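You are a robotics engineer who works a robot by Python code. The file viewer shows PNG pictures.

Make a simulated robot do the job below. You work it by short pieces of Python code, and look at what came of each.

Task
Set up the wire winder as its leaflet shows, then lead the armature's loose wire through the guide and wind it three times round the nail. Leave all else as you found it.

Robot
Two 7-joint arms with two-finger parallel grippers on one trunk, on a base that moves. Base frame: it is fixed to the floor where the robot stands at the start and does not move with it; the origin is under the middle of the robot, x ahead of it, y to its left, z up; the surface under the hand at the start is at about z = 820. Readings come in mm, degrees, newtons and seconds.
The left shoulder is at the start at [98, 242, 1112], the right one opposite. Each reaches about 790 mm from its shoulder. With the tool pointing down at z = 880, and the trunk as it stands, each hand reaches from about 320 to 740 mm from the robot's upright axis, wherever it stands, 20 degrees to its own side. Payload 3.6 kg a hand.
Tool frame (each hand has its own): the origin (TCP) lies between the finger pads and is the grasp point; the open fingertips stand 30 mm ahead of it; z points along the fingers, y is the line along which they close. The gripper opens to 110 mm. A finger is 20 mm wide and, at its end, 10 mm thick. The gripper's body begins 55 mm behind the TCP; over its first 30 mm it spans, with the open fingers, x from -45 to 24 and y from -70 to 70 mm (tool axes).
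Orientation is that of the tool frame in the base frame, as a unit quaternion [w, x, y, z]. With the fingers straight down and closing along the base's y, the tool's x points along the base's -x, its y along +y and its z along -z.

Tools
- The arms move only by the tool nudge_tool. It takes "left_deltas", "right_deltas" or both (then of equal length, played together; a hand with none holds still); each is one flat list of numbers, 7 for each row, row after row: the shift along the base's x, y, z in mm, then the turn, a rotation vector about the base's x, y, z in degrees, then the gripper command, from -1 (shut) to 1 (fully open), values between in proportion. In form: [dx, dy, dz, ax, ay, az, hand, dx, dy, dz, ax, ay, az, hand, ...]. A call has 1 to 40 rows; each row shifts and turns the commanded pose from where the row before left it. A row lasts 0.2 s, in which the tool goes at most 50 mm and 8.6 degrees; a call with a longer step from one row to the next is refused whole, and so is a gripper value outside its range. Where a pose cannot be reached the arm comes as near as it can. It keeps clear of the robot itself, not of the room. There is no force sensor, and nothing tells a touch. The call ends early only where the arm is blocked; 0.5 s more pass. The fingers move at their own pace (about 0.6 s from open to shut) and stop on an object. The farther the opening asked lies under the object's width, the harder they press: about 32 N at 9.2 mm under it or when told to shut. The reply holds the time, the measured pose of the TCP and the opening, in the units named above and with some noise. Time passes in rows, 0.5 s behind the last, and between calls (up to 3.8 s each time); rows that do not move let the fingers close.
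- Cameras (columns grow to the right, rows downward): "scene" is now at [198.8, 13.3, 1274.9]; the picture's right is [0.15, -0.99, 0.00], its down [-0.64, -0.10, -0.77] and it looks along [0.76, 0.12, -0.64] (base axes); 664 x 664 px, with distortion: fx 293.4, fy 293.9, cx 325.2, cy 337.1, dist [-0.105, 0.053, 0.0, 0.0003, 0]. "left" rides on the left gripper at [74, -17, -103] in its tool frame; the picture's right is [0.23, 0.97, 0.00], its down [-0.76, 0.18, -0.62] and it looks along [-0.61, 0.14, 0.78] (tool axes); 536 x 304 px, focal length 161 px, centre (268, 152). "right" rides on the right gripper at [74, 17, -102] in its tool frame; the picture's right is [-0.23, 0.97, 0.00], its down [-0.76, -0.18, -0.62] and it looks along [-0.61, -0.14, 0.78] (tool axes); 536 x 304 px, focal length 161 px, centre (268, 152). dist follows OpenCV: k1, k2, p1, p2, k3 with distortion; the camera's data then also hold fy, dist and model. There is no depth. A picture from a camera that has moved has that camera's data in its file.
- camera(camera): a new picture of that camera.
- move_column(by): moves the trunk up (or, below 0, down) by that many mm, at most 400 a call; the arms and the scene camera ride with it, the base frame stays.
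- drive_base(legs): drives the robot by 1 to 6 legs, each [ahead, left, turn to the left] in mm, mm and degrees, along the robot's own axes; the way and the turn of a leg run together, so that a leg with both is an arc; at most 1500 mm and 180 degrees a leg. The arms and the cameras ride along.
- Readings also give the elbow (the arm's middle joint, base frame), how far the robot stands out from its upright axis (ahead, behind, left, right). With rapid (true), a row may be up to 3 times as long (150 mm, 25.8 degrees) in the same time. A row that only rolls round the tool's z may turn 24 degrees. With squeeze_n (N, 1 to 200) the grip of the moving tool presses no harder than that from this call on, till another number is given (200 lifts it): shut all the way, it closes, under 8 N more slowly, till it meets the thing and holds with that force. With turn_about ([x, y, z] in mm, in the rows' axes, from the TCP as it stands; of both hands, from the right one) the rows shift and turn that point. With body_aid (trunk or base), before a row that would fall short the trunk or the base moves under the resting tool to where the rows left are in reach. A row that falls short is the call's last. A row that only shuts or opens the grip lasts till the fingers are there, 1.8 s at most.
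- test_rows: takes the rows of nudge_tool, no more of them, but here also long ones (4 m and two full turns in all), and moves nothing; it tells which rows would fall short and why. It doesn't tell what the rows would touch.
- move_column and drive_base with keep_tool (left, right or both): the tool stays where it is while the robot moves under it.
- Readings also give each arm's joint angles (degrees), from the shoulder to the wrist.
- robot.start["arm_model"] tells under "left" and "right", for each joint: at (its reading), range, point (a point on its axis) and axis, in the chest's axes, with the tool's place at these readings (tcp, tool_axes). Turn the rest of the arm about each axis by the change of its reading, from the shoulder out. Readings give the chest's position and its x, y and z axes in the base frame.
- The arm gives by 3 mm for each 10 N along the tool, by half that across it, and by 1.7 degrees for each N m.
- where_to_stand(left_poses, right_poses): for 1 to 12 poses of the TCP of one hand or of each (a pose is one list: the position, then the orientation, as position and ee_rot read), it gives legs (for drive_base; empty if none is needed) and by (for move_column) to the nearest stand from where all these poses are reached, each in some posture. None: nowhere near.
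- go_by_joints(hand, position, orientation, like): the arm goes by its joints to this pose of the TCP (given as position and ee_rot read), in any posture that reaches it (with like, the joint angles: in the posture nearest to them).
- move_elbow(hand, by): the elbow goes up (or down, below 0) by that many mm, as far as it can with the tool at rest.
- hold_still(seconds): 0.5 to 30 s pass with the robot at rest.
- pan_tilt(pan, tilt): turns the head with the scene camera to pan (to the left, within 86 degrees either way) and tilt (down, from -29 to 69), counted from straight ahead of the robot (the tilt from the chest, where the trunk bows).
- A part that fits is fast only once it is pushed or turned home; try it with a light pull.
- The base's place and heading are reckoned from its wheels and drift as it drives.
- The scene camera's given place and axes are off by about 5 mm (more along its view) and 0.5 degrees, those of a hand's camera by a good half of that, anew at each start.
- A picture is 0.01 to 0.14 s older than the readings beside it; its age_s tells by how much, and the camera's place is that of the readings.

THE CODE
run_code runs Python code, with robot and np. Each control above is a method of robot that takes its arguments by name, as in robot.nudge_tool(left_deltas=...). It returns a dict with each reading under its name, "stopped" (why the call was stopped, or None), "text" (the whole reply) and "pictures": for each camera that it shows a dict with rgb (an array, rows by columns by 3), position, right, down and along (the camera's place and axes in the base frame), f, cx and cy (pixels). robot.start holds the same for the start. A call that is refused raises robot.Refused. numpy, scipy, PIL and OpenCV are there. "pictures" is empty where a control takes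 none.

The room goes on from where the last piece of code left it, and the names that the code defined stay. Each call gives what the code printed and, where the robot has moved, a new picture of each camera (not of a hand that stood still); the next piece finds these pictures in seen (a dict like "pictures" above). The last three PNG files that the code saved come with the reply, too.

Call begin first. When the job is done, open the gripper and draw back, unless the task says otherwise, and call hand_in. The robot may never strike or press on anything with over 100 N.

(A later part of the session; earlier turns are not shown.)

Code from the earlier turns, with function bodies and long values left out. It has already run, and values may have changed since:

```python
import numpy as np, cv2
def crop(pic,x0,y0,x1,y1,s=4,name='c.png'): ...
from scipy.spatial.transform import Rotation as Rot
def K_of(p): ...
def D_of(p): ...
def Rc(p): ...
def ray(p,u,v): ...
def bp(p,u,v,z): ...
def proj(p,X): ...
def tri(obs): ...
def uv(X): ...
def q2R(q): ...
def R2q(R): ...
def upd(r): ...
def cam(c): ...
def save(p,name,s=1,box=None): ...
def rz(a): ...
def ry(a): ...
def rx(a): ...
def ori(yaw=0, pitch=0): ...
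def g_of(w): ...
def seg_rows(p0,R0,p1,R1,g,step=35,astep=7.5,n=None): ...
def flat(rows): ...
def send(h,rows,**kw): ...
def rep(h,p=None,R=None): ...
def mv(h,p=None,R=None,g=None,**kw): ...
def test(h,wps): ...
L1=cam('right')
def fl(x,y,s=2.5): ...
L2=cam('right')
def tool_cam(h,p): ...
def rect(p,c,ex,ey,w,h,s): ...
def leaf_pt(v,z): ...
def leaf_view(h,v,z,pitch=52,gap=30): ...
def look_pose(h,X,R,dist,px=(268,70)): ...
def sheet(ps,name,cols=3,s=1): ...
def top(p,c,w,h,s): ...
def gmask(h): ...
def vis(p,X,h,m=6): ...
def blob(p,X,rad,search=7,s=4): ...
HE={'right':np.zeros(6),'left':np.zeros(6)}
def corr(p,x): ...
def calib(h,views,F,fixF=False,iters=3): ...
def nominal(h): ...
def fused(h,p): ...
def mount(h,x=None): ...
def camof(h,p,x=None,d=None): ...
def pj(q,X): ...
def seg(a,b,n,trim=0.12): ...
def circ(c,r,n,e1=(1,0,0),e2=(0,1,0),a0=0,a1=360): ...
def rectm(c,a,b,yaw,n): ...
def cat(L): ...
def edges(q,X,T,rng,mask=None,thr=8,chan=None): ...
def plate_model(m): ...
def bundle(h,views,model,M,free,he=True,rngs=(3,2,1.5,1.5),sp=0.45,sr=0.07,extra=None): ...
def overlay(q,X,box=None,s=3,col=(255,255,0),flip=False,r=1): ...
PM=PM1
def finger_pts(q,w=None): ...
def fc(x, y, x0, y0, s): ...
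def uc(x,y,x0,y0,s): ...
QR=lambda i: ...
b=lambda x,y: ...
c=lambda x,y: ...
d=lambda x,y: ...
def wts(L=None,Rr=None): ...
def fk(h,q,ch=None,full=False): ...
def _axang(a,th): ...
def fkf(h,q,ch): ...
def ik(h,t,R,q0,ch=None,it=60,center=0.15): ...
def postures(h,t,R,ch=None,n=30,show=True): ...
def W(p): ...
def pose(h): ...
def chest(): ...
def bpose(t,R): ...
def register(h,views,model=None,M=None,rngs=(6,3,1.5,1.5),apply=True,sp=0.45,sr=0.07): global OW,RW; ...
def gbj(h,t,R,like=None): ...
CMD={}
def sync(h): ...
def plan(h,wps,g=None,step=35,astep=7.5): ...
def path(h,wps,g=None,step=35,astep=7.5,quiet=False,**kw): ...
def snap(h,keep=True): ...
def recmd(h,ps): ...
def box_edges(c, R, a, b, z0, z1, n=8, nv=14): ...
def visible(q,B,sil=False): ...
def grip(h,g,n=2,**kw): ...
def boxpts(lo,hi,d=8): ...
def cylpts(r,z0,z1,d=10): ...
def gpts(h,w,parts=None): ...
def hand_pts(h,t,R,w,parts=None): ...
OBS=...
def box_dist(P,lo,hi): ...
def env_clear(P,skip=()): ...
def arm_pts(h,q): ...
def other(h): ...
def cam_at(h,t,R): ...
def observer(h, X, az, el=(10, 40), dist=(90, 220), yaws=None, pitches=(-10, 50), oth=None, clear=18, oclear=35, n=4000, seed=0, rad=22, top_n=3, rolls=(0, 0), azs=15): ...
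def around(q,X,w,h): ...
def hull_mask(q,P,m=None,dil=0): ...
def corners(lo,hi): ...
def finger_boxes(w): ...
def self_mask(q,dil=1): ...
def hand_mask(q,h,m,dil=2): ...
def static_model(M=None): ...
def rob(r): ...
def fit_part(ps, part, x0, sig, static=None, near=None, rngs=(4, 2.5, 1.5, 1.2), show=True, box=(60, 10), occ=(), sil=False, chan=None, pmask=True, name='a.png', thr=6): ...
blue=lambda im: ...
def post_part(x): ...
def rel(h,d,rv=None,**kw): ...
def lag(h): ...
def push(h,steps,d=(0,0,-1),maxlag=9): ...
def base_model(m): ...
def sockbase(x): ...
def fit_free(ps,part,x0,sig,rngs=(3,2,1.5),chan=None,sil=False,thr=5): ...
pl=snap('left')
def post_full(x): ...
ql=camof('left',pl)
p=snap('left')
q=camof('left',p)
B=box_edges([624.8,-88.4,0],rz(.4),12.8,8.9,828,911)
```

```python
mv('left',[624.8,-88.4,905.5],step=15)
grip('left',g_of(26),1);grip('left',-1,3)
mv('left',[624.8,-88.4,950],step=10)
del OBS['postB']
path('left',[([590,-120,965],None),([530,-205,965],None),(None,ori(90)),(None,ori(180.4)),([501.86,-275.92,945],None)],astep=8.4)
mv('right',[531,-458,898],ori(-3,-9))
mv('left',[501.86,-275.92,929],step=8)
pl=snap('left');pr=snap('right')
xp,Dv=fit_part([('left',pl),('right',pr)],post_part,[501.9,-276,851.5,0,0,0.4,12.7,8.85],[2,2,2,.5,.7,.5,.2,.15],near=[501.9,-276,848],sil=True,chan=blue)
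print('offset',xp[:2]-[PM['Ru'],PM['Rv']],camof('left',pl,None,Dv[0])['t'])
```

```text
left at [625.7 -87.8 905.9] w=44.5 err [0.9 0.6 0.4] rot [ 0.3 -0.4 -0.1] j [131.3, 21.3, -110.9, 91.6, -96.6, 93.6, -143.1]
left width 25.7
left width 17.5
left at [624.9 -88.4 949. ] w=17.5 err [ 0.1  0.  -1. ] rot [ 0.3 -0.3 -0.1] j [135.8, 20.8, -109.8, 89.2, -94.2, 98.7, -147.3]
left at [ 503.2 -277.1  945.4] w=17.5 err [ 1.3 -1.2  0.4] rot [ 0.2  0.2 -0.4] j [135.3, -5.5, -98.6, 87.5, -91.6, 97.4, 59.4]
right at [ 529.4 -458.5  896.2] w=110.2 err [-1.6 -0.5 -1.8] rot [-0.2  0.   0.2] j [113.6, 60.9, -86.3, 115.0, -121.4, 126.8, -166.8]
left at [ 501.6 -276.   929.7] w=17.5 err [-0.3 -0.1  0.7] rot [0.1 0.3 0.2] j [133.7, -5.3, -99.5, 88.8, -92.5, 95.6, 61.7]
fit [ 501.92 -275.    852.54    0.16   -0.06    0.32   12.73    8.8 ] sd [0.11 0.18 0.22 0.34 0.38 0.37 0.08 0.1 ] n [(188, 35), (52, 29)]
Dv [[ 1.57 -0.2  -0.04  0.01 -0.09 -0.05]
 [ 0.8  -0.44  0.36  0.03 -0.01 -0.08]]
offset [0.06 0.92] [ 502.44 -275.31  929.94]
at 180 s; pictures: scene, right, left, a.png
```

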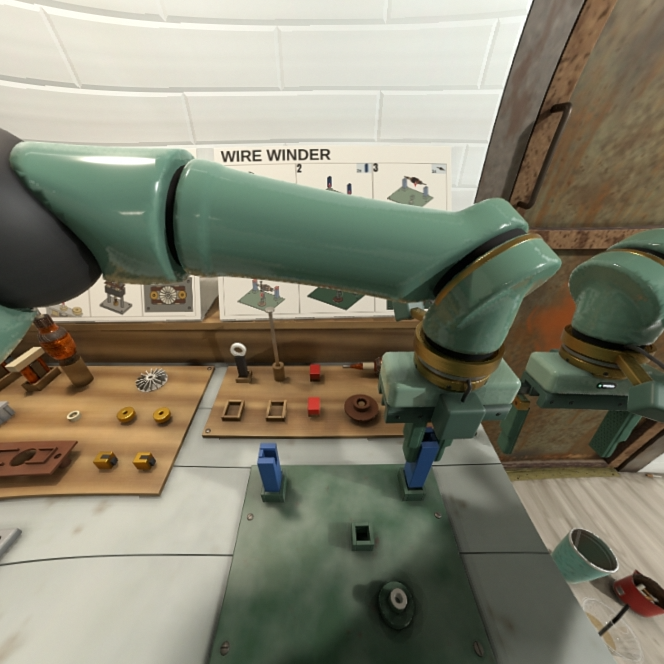

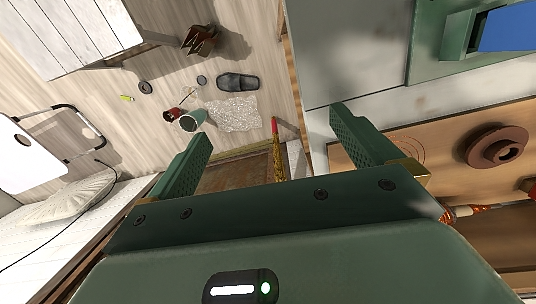

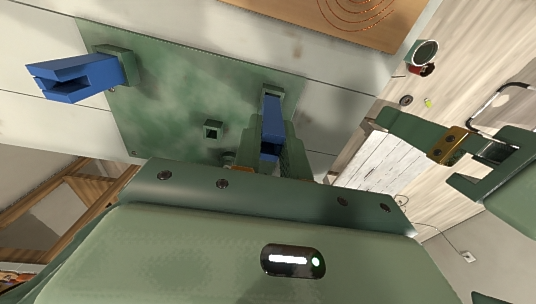

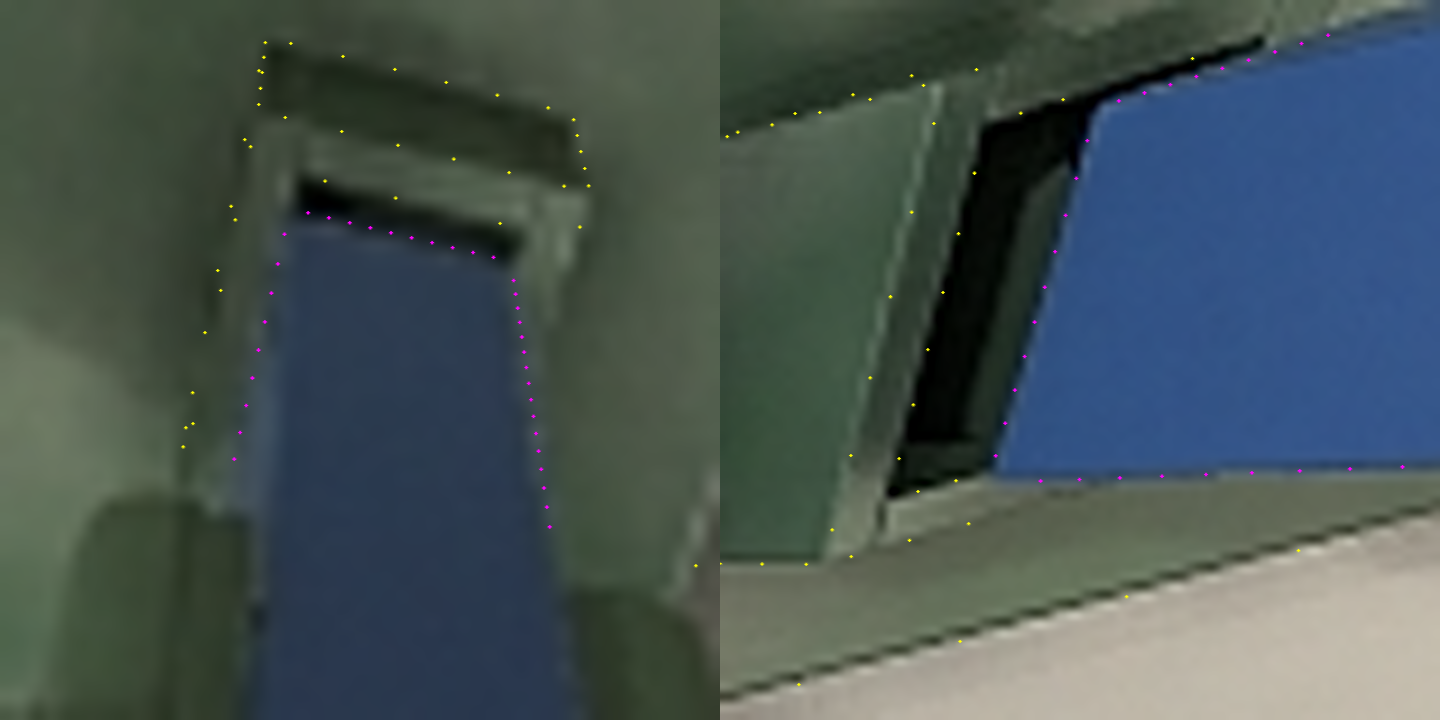

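```python
rel('left',[-0.06,-0.92,-4.2],step=3)
pl=snap('left');pr=snap('right')
xp,Dv=fit_part([('left',pl),('right',pr)],post_part,[501.9,-276,848.3,0,0,0.4,12.7,8.85],[2,2,2,.5,.7,.5,.2,.15],near=[501.9,-276,848],sil=True,chan=blue)
print('offset',xp[:2]-[PM['Ru'],PM['Rv']],camof('left',pl,None,Dv[0])['t'])
```

```text
left at [ 502.2 -278.4  924.6] w=17.5 err [ 0.4 -1.6 -0.2] rot [0.2 0.4 0.2] j [133.1, -5.7, -99.7, 88.7, -92.8, 95.1, 62.1]
fit [ 501.59 -276.58  847.67    0.44   -0.01    0.17   12.66    8.92] sd [0.12 0.17 0.24 0.35 0.34 0.37 0.08 0.1 ] n [(188, 35), (41, 32)]
Dv [[ 0.4  -0.29  0.26 -0.   -0.02 -0.05]
 [ 0.8  -0.43  0.25  0.02  0.01 -0.09]]
offset [-0.28 -0.66] [ 502.23 -277.18  925.42]
at 181 s; pictures: scene, left, a.png
```

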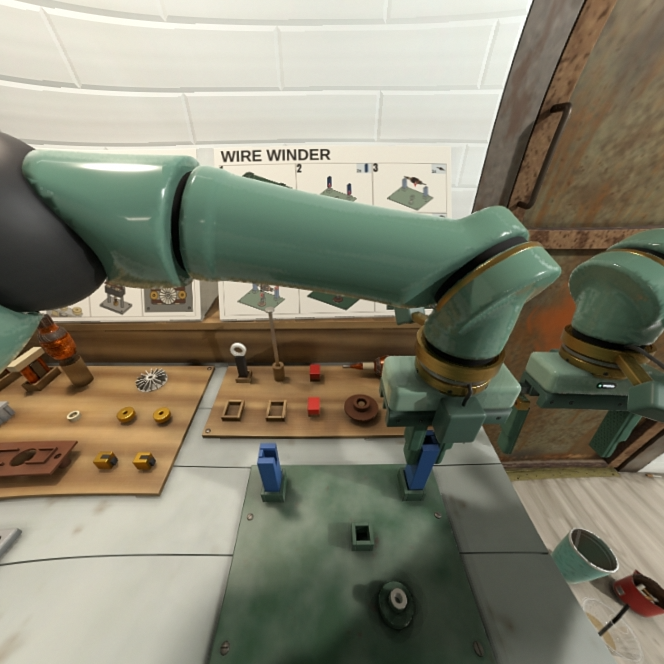

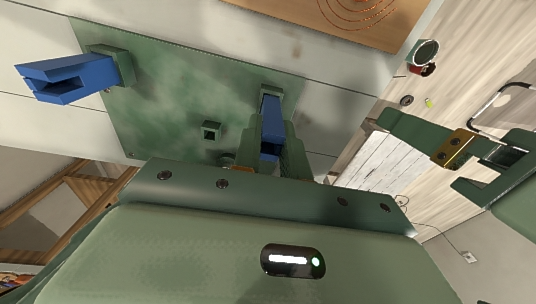

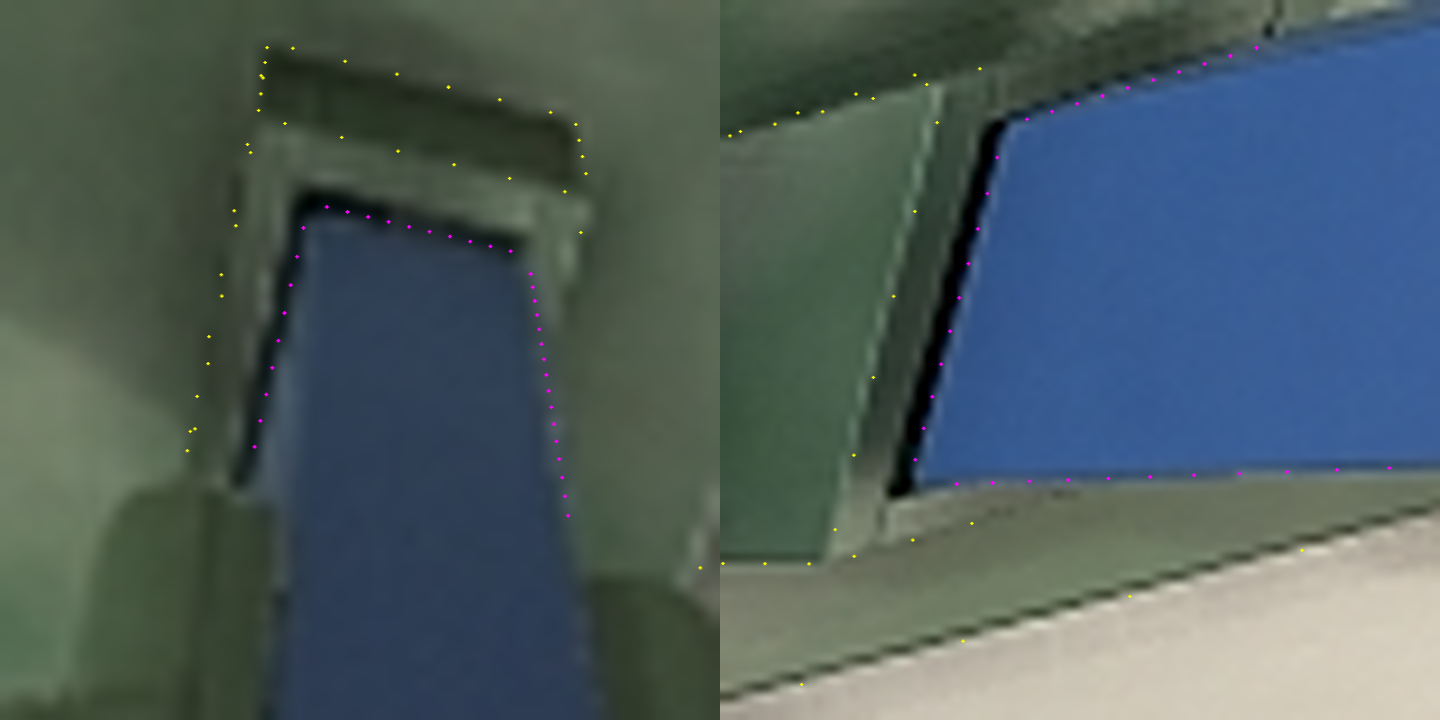

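```python
rel('left',[0.3,0.55,0])
push('left',[4,3,4,4,4,2,2,2],maxlag=4.5)
pl=snap('left');pr=snap('right')
ql,qr=camof('left',pl),camof('right',pr)
sheet([overlay(ql,None,around(ql,[502,-276,870],100,100),7),overlay(qr,None,around(qr,[502,-276,850],140,140),5)],'a.png',2)
```

```text
left at [ 503.6 -277.4  924.3] w=17.5 err [ 1.5 -1.1 -0.5] rot [0.1 0.3 0.2] j [133.0, -5.6, -99.8, 88.8, -92.9, 95.0, 62.1]
cmd [ 502.1 -276.3  920.8] lag [0.1 0.3 0.1] fkz [ 502.7 -276.1  921.5] w 17.5
cmd [ 502.1 -276.3  917.8] lag [0.2 0.1 1.2] fkz [ 502.2 -276.   919.3] w 17.5
cmd [ 502.1 -276.3  913.8] lag [-0.4 -0.1  0.6] fkz [ 502.2 -276.8  914.9] w 17.5
cmd [ 502.1 -276.3  909.8] lag [-0.2 -1.  -0.4] fkz [ 502. -277.  910.] w 17.5
cmd [ 502.1 -276.3  905.8] lag [ 0.1 -0.   0.1] fkz [ 501.8 -276.5  906.5] w 17.5
cmd [ 502.1 -276.3  903.8] lag [ 0.6 -0.3  0.3] fkz [ 502.2 -276.6  904.2] w 17.5
cmd [ 502.1 -276.3  901.8] lag [ 0.5 -0.2  2.4] fkz [ 502.1 -276.4  904.5] w 17.5
cmd [ 502.1 -276.3  899.8] lag [ 0.7 -0.3  4.4] fkz [ 502.6 -276.6  904.5] w 17.5
at 188 s; pictures: scene, left, a.png
```

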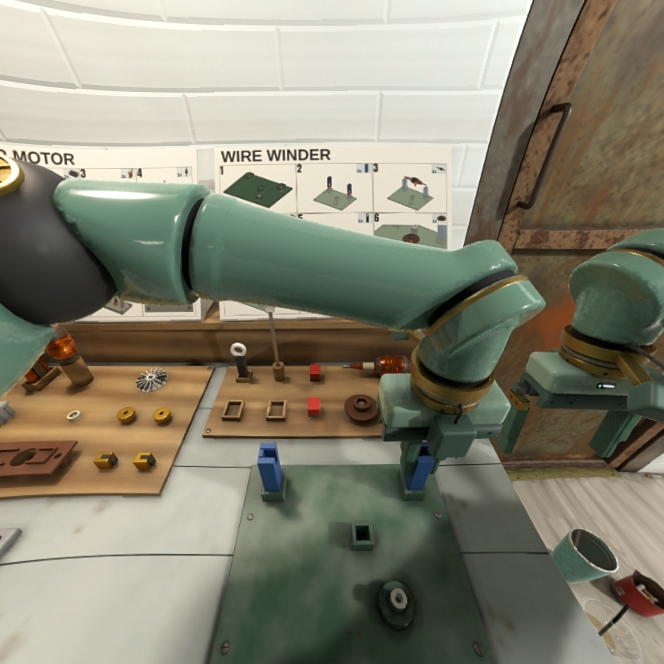

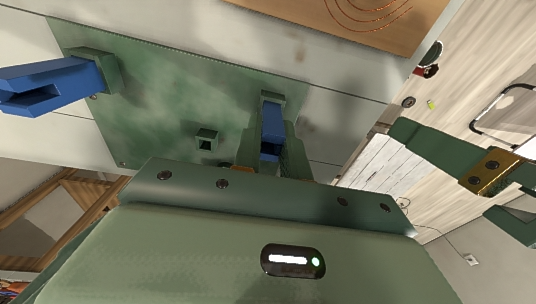

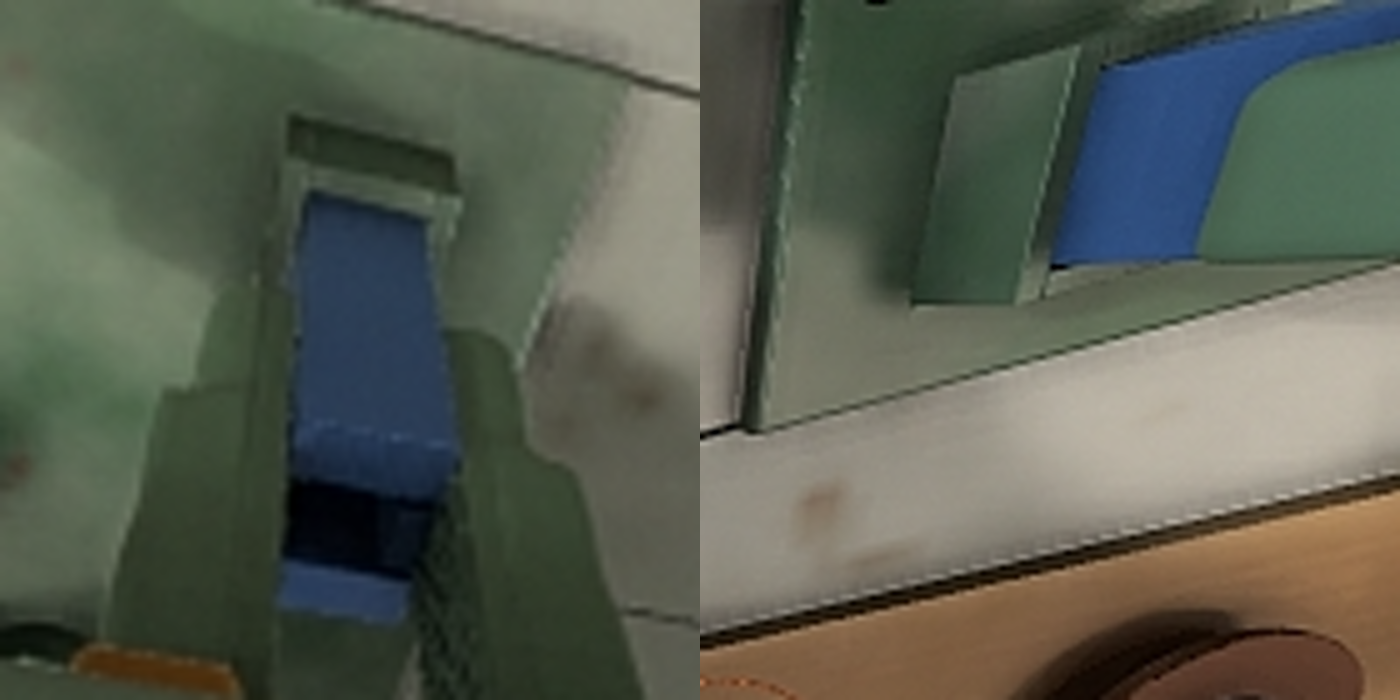

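```python
push('left',[2],maxlag=9)
push('left',[5.5],d=(0,0,1))
grip('left',g_of(45),2)
rel('left',[0,0,60],step=15)
OBS['postR']=([488,-286,820],[516,-266,911])
p1=snap('left')
mv('left',[490,-190,960],ori(90),g=1.0);p2=snap('left')
mv('left',[490,-150,950],ori(45));p3=snap('left')
mv('left',[490,-190,940],ori(0,0));p4=snap('left')
sheet([p['rgb'][:200] for p in (p1,p2,p3,p4)],'a.png',2,1.5)
```

```text
cmd [ 502.1 -276.3  897.8] lag [0.2 0.  6.4] fkz [ 501.4 -276.3  904.6] w 17.5
cmd [ 502.1 -276.3  903.3] lag [0.8 0.3 1.3] fkz [ 502.3 -275.5  905.1] w 17.5
left width 44.7
left at [ 501.1 -275.4  963.9] w=44.7 err [-1.   0.9  0.6] rot [0.2 0.4 0.2] j [137.1, -5.2, -97.6, 86.6, -90.5, 99.4, 58.3]
left at [ 489.9 -191.5  961.5] w=110.0 err [-0.1 -1.5  1.5] rot [ 0.4 -0.2  0.1] j [138.3, 10.2, -98.0, 105.5, -91.3, 97.1, -28.2]
left at [ 489.9 -150.6  949.7] w=110.0 err [-0.1 -0.6 -0.3] rot [ 0.4 -0.2 -0. ] j [138.0, 17.6, -99.8, 112.6, -92.6, 95.6, -73.5]
left at [ 488.8 -190.6  940.3] w=110.0 err [-1.2 -0.6  0.3] rot [ 0.1 -0.2 -0.3] j [136.5, 10.3, -99.6, 107.3, -92.6, 94.1, -116.0]
at 198 s; pictures: scene, left, a.png
```

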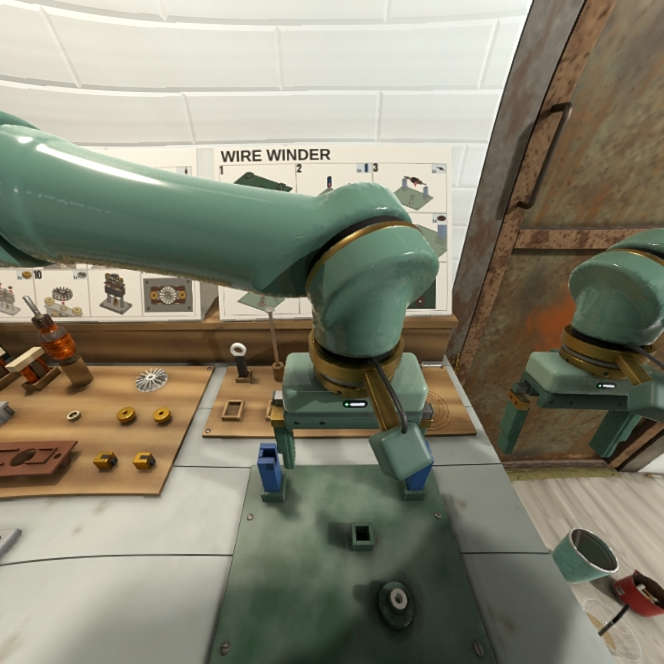

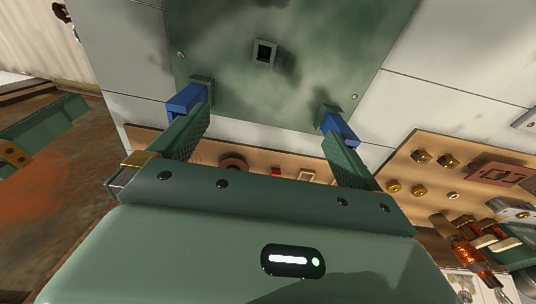

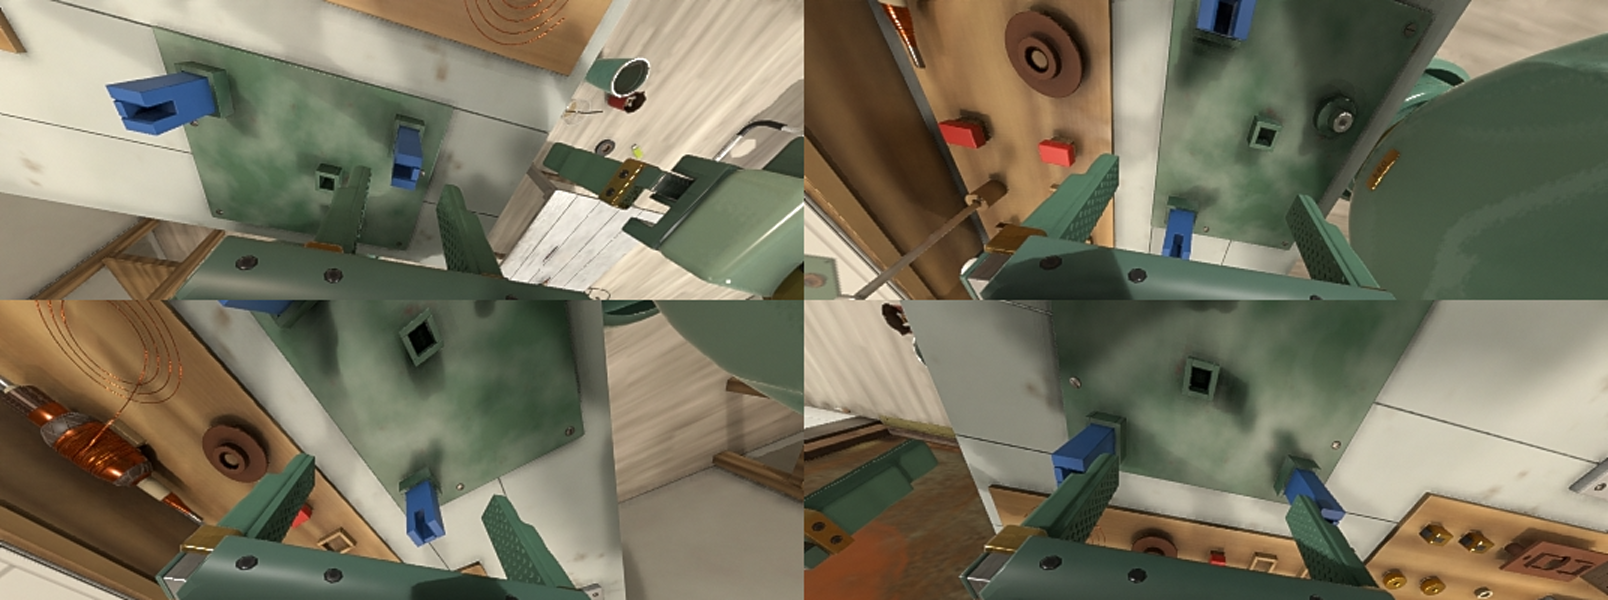

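```python
PARK_L=([480,20,1000],ori(20,0))
path('left',[([490,-150,980],None),PARK_L])
path('right',[([540,-450,960],ori(-20,0)),([610,-340,950],ori(-15,10))])
a1=snap('right')
mv('right',[680,-300,930],ori(-10,15));a2=snap('right')
mv('right',[660,-330,950],ori(-70,0));a3=snap('right')
mv('right',[640,-400,920],ori(-100,10));a4=snap('right')
recmd('right',[a1,a2,a3,a4])
sheet([p['rgb'][:200] for p in (a1,a2,a3,a4)],'a.png',2,1.5)
```

```text
left at [ 478.    19.1 1001.7] w=110.0 err [-2.  -0.9  1.7] rot [ 0.1 -0.3 -0.3] j [150.2, 49.5, -105.0, 125.7, -93.2, 108.7, -122.2]
right at [ 612.  -339.6  949.6] w=110.2 err [ 2.   0.4 -0.4] rot [0.  0.2 0.3] j [115.9, 37.7, -81.4, 105.7, -133.5, 124.4, -141.4]
right at [ 679.5 -300.7  929.6] w=110.2 err [-0.5 -0.7 -0.4] rot [-0.3  0.1  0.4] j [114.0, 27.6, -84.6, 91.2, -137.0, 115.0, -146.2]
right at [ 659.  -330.2  947.1] w=110.2 err [-1.  -0.2 -2.9] rot [-0.2 -0.1 -0. ] j [111.6, 28.7, -76.5, 83.8, -138.1, 133.8, -104.5]
right at [ 638.4 -399.7  917.9] w=110.2 err [-1.6  0.3 -2.1] rot [-0.1 -0.2 -0. ] j [115.3, 37.5, -87.7, 91.9, -138.2, 133.8, -76.0]
cmd shifted [-0.17 -0.43 -1.36] [-0.13  0.01  0.13]
at 207 s; pictures: scene, right, left, a.png
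```

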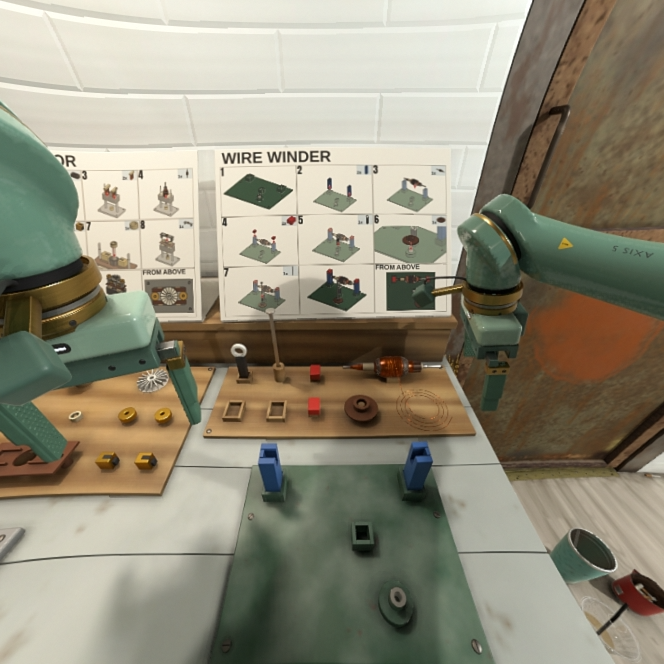

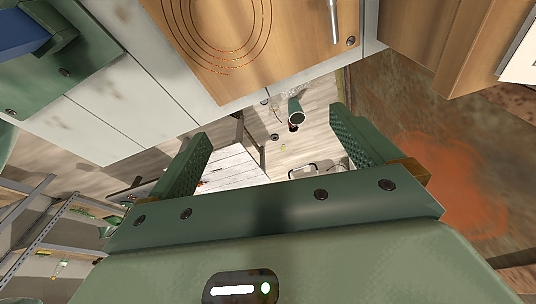

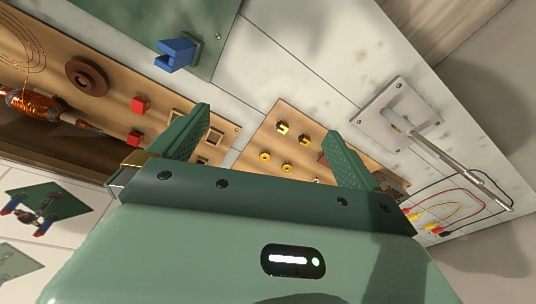

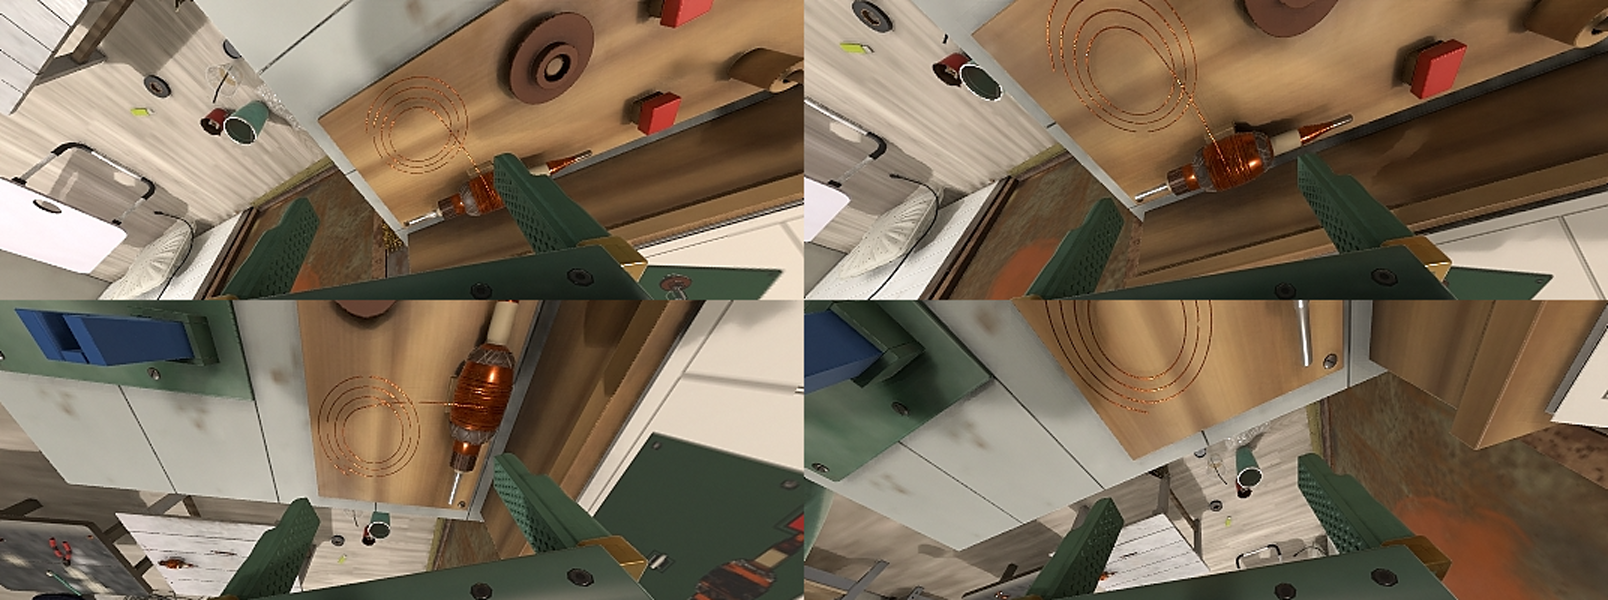

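```python
def grid(im,c,w,h,s,d=10,ex=1,ey=0,sx=-1,sy=-1):
    im=im.copy()
    for k in np.arange(np.ceil((c[ex]-w/2)/d)*d,c[ex]+w/2,d):
        x=int(round((sx*(k-c[ex])+w/2)*s));cv2.line(im,(x,0),(x,12),(255,255,0),1);cv2.putText(im,str(int(k)),(x-14,24),0,0.36,(255,255,0),1)
        for k2 in np.arange(np.ceil((c[ey]-h/2)/d)*d,c[ey]+h/2,d):
            y=int(round((sy*(k2-c[ey])+h/2)*s));cv2.circle(im,(x,y),1,(0,255,255),-1)
    for k in np.arange(np.ceil((c[ey]-h/2)/d)*d,c[ey]+h/2,d):
        y=int(round((sy*(k-c[ey])+h/2)*s));cv2.line(im,(0,y),(12,y),(255,255,0),1);cv2.putText(im,str(int(k)),(14,y+4),0,0.36,(255,255,0),1)
    return im
def gtop(q,c,w,h,s,d=10): return grid(top(q,c,w,h,s),c,w,h,s,d)
c=[705,-290,850]
sheet([gtop(camof('right',p),c,210,66,7) for p in (a2,a3)]+[gtop(camof('left',p3),c,210,66,7)],'a.png',1)
q4=camof('right',a4);q3=camof('right',a3);q2=camof('right',a2)
f=lambda x,y:((x-804+.5)/1.5-.5,(y-300+.5)/1.5-.5)
print('board foot',bp(q4,*f(1369,358),820))
for n,pt in dict(boardtop=(1454,415),ledge_low=(1451,432),ledge_top=(1476,448),leaf=(1551,414)).items():
    o,d=ray(q4,*f(*pt));print(n,o+d*(-415-o[1])/d[1],o+d*(-400-o[1])/d[1])
sheet([gtop(camof('left',p1),[501,-276,909],50,50,10,5),gtop(camof('left',p1),[501,-102,909],50,50,10,5),gtop(camof('right',a3),[501,-276,909],50,50,10,5)],'b.png',3)
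```

```text
board foot [ 760.92 -402.39  820.  ]
boardtop [ 769.72 -415.    887.29] [ 754.64 -400.    905.04]
ledge_low [ 761.79 -415.    898.25] [ 747.93 -400.    914.31]
ledge_top [ 762.01 -415.    912.83] [ 748.11 -400.    926.65]
leaf [ 791.46 -415.    907.11] [ 773.02 -400.    921.81]
at 207 s; pictures: a.png, b.png
```

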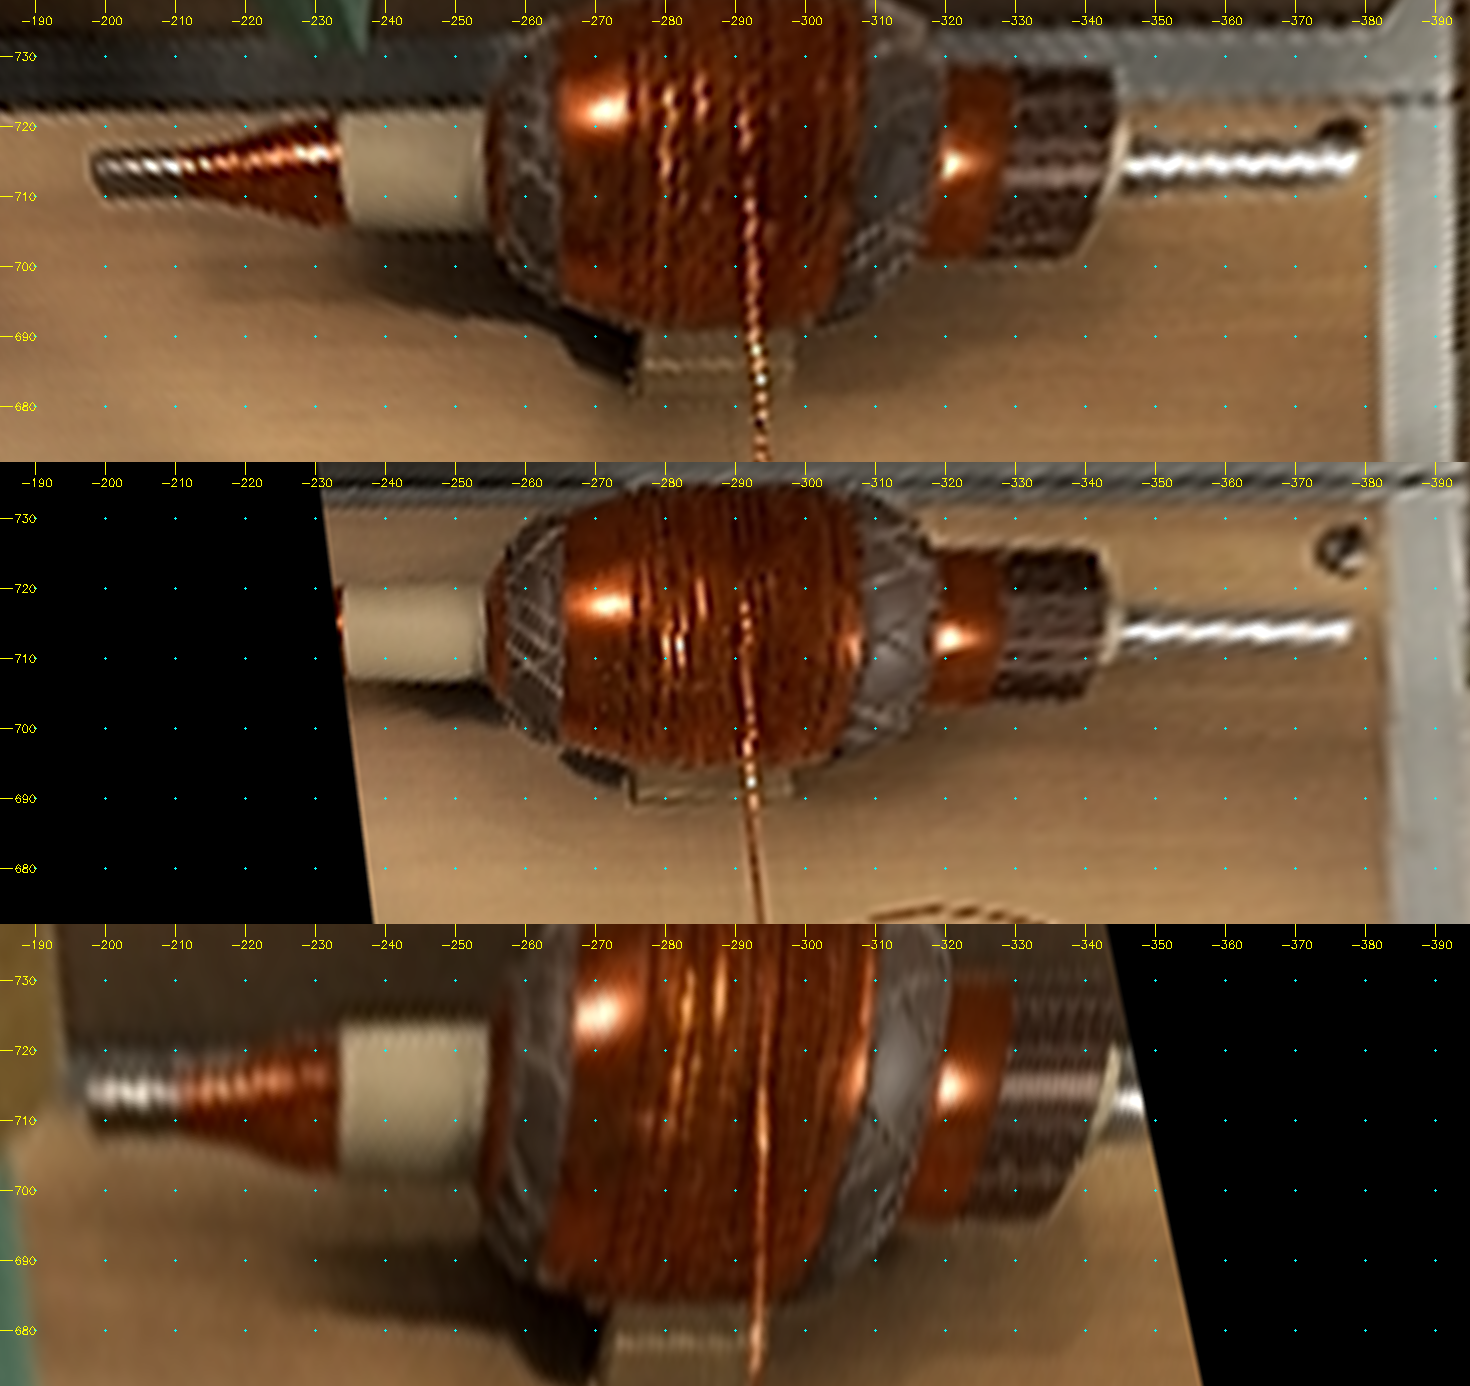

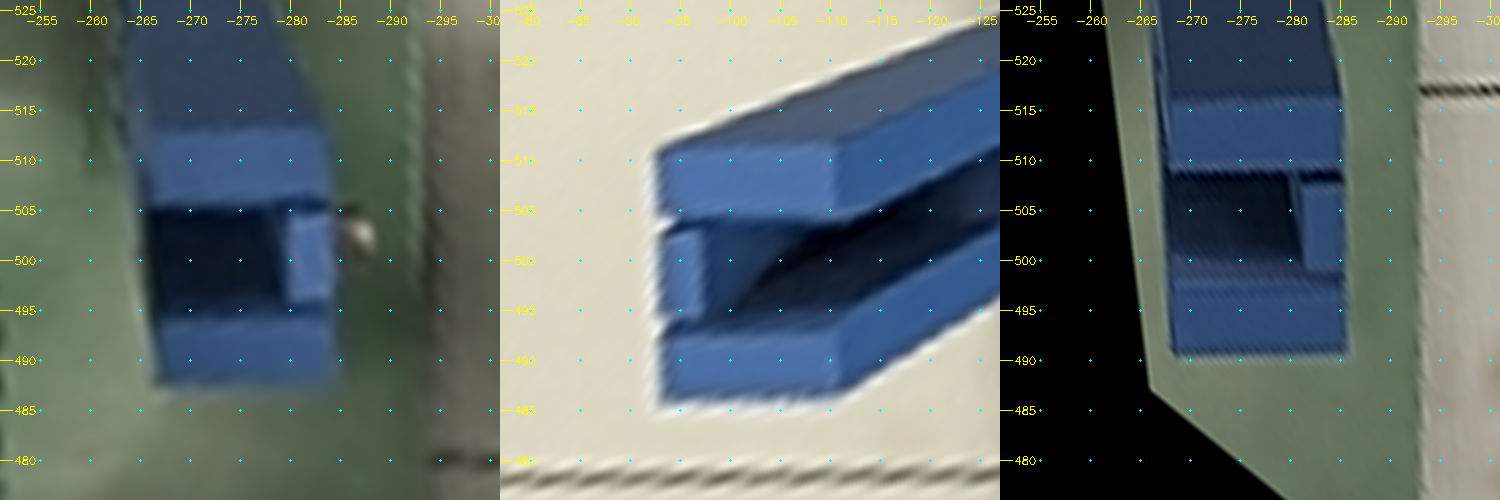

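```python
pts=[]
def rawq(p): return corr(p,HE['right'])
for a,b_ in [((967,735),(918,508)),((171,382),(181,210)),((174,501),(179,298)),((723,635),(684,423)),((183,714),(185,457)),((573,641),(547,419)),((417,694),(398,454))]:
    X,e=tri([(rawq(L1),*fl(*a)),(rawq(L2),*fl(*b_))]);pts.append(X)
pts=np.array(pts);c=pts.mean(0);n=np.linalg.svd(pts-c)[2][2];n*=-np.sign(n[0]);print(pts,c,n,(pts-c)@n)
LC,LN=c,n
f3=lambda x,y:((x+.5)/1.5-.5,(y-300+.5)/1.5-.5); f2=lambda x,y:((x-804+.5)/1.5-.5,(y+.5)/1.5-.5);f1=lambda x,y:((x+.5)/1.5-.5,(y+.5)/1.5-.5)
X,e=tri([(camof('right',a1),*f1(781,270)),(q2,*f2(1553,275))]);print(X,e,(X-LC)@LN)
# gripper rail corners
c_,cR=mount('right');qq=dict(position=c_,right=cR[:,0],down=cR[:,1],along=cR[:,2],f=160.8,cx=268,cy=152)
for uvp in [(102,251),(445,212),(132,204),(401,161),(430,175)]:
    o,d=ray(qq,*uvp);print(uvp,o+d*(24-o[0])/d[0],o+d*(-55-o[2])/d[2])
x,Dv=fit_free([('left',p1),('left',p2),('left',p3),('left',p4),('right',a3),('right',a4)],lambda x:[np.vstack([a,b_]) for a,b_ in zip(*[[B[j][(B[4][:,0]!=2)&(B[0][:,2]>850)] if 0 else B[j] for j in range(5)] for B in (box_edges([x[0],x[1],0],rz(.4),12.8,8.9,895,x[2],8,5),box_edges([x[3],x[4],0],rz(.4),12.8,8.9,895,x[5],8,5))])],[500.7,-102,909.5,501.9,-276,909.5],[3]*6,chan=blue,sil=True)
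```

```text
[[ 768.44 -397.41  926.71]
 [ 907.27   32.2  1186.95]
 [ 865.4    12.47 1118.41]
 [ 805.38 -278.54  993.19]
 [ 812.17  -14.07 1025.72]
 [ 810.32 -198.07 1010.3 ]
 [ 807.03 -117.65 1007.  ]] [ 825.15 -137.3  1038.32] [-0.86 -0.04  0.51] [ 0.84 -0.41  1.1  -1.07  0.22  0.55 -1.23]
[ 759.15 -146.88  963.17] [array([ 0.5, -0.6]), array([-0.6,  0.7])] 18.457028190687755
(102, 251) [ 24.   -51.23 -76.21] [ -20.11 -116.98  -55.  ]
(445, 212) [ 24.    53.83 -76.31] [-20.51  87.65 -55.  ]
(132, 204) [ 24.   -53.67 -57.31] [ 21.4  -57.68 -55.  ]
(401, 161) [ 24.    55.03 -57.13] [ 21.61  56.91 -55.  ]
(430, 175) [ 24.    58.77 -64.56] [ 10.91  70.1  -55.  ]
fit [ 500.29 -101.99  907.8   501.3  -275.58  908.76] sd [0.11 0.24 0.26 0.13 0.09 0.24] [64, 47, 40, 18, 33, 0]
at 207 s; pictures: none, as the robot has not moved
```

```python
RA=ry(-11)@ori(-89.6);AC=np.array([713.7,-277,849.5]);up_=-RA[:,2]
TA=AC+24*up_
test('right',[([640,-320,960],ori(-90)),(TA+60*up_,RA),(TA,RA)])
path('right',[([640,-330,960],ori(-90)),(TA+55*up_,RA)],g=g_of(52))
b1=snap('right')
mv('right',TA+18*up_,step=10)
b2=snap('right');sc=cam('scene')
def arm_pts_model(c,R=np.eye(3)):
    L=[circ([0,v,0],r,24,(1,0,0),(0,0,1))[0] for v,r in((90,3),(54,7),(10,19.5),(-10,19.5),(-53,11),(-90,3.5))]
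    return np.array(c)+np.vstack(L)@R.T
X=arm_pts_model([713.7,-288.3,849.5],rz(.35))
sheet([overlay(camof('right',p),X,(160,0,400,200),3.2) for p in(b1,b2)],'a.png',2)
```

```text
every row is in reach
right at [ 698.  -276.9  925. ] w=52.4 err [-0.6  0.1 -2. ] rot [-0.2  0.3  0.1] j [111.0, 21.2, -80.1, 80.2, -138.0, 118.0, -72.8]
right at [ 706.5 -275.4  890.9] w=52.4 err [0.8 1.6 0.2] rot [-0.1  0.2  0. ] j [106.0, 20.8, -79.0, 79.2, -141.2, 115.3, -72.4]
at 210 s; pictures: scene, right, a.png
```

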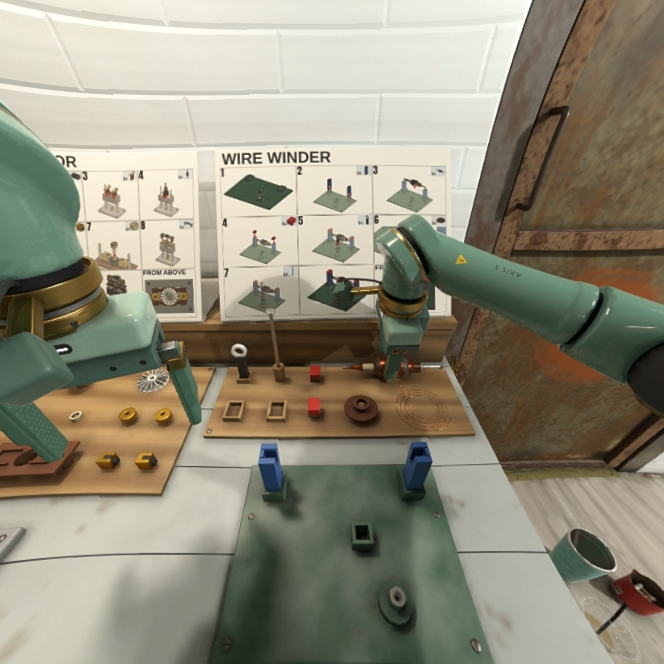

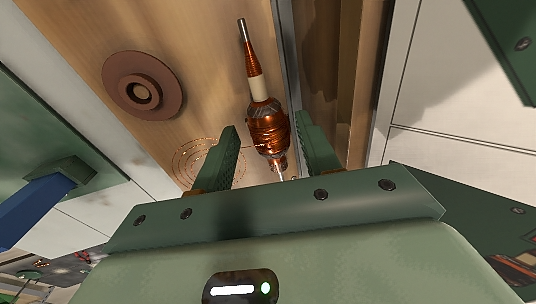

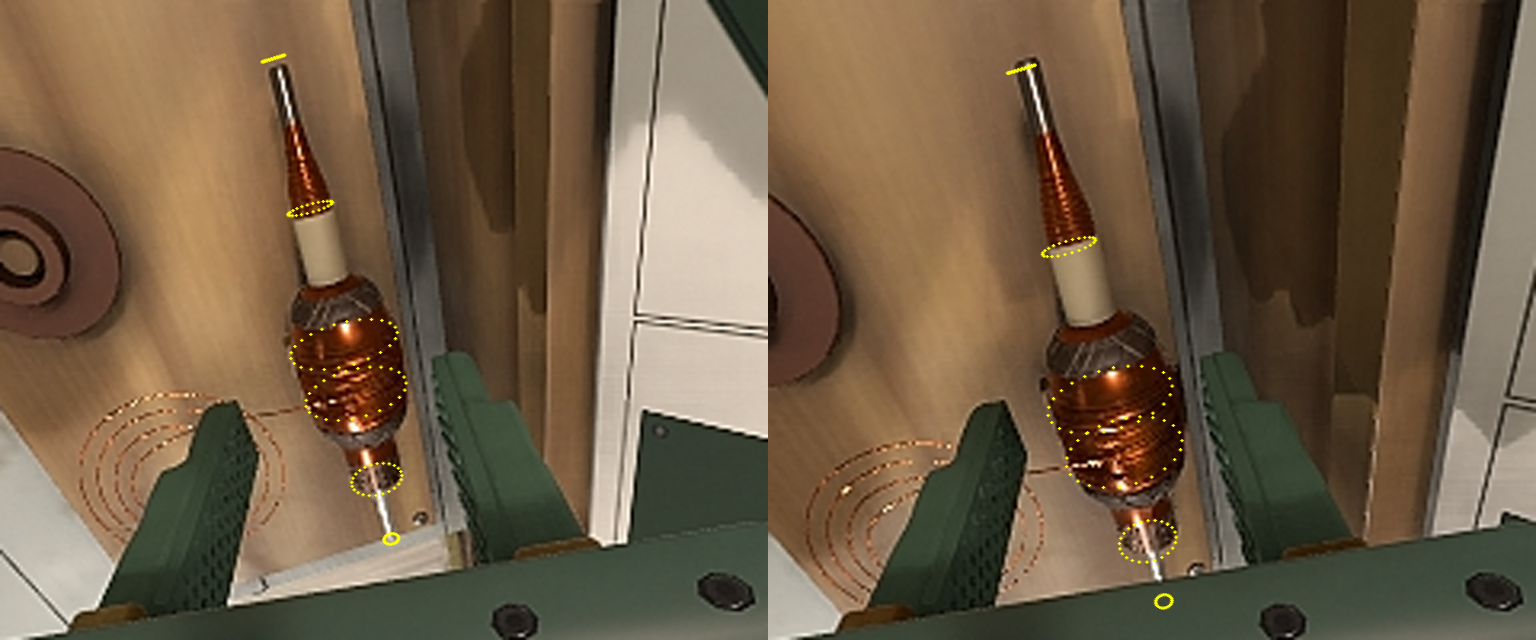

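```python
mv('right',TA+[0.4,0,0],step=5);print(lag('right'))
grip('right',g_of(44),1);grip('right',-1,3);print(lag('right'))
b3=snap('right')
rel('right',[-1,0,8],step=2);print(lag('right'))
upd(robot.hold_still(seconds=1.5))
b4=snap('right')
sheet([overlay(camof('right',p),None,(160,0,400,200),3.2) for p in(b3,b4)],'a.png',2)
```

```text
right at [ 709.9 -276.7  874. ] w=52.4 err [0.3 0.3 0.9] rot [-0.1  0.2  0. ] j [104.1, 20.5, -79.3, 78.3, -141.7, 113.1, -71.8]
[0.38 0.13 1.27]
right width 43.4
right width 37.3
[-0.08  0.75  0.79]
right at [ 709.2 -276.8  881.2] w=37.3 err [0.6 0.2 0.1] rot [ 0.1 -0.1  0. ] j [105.0, 20.7, -79.2, 78.9, -141.3, 113.7, -71.7]
[0.37 0.4  0.99]
at 215 s; pictures: scene, right, a.png
```

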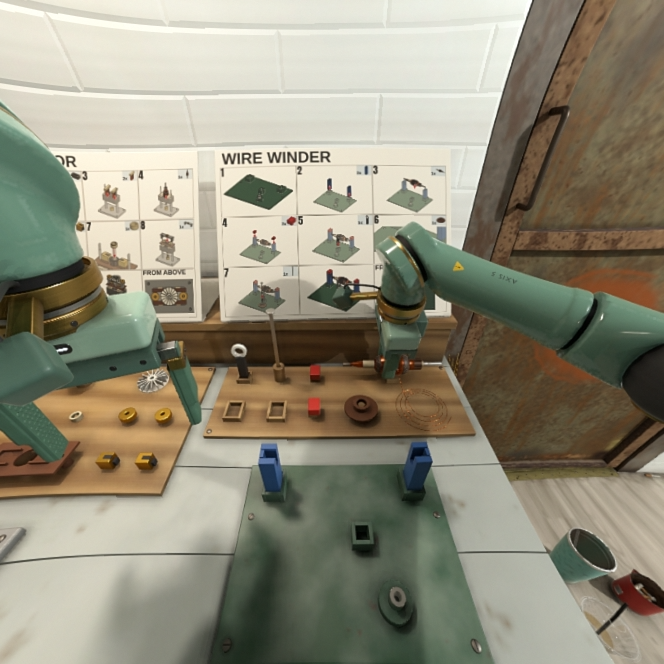

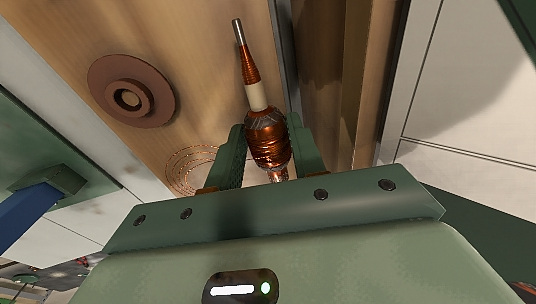

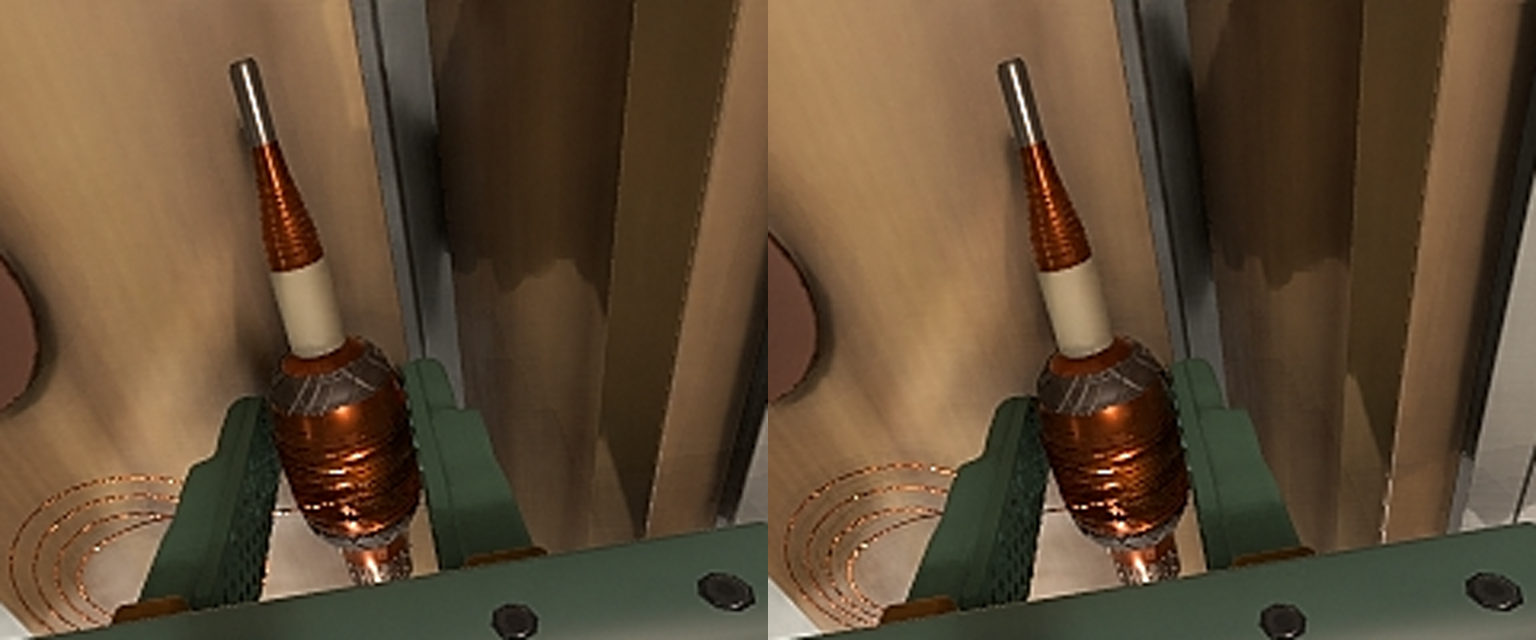

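```python
del OBS['tarm']
rel('right',[-15,0,60],step=6)
mv('left',[560,-110,965],ori(-5,0))
pl=snap('left');sc=cam('scene');pr=snap('right')
save(pl,'a.png',5,(0,0,260,190))
save(sc,'b.png',6,(320,290,500,450))
```

```text
right at [ 694.7 -276.6  940. ] w=37.3 err [ 1.2  0.4 -1.1] rot [ 0.1  0.1 -0. ] j [112.3, 21.6, -79.5, 81.2, -137.9, 119.6, -72.9]
left at [ 557.8 -108.8  965.8] w=110.0 err [-2.2  1.2  0.8] rot [-0.  -0.1  0. ] j [138.0, 22.6, -104.8, 102.6, -93.7, 98.9, -140.3]
at 220 s; pictures: scene, right, left, a.png, b.png
```

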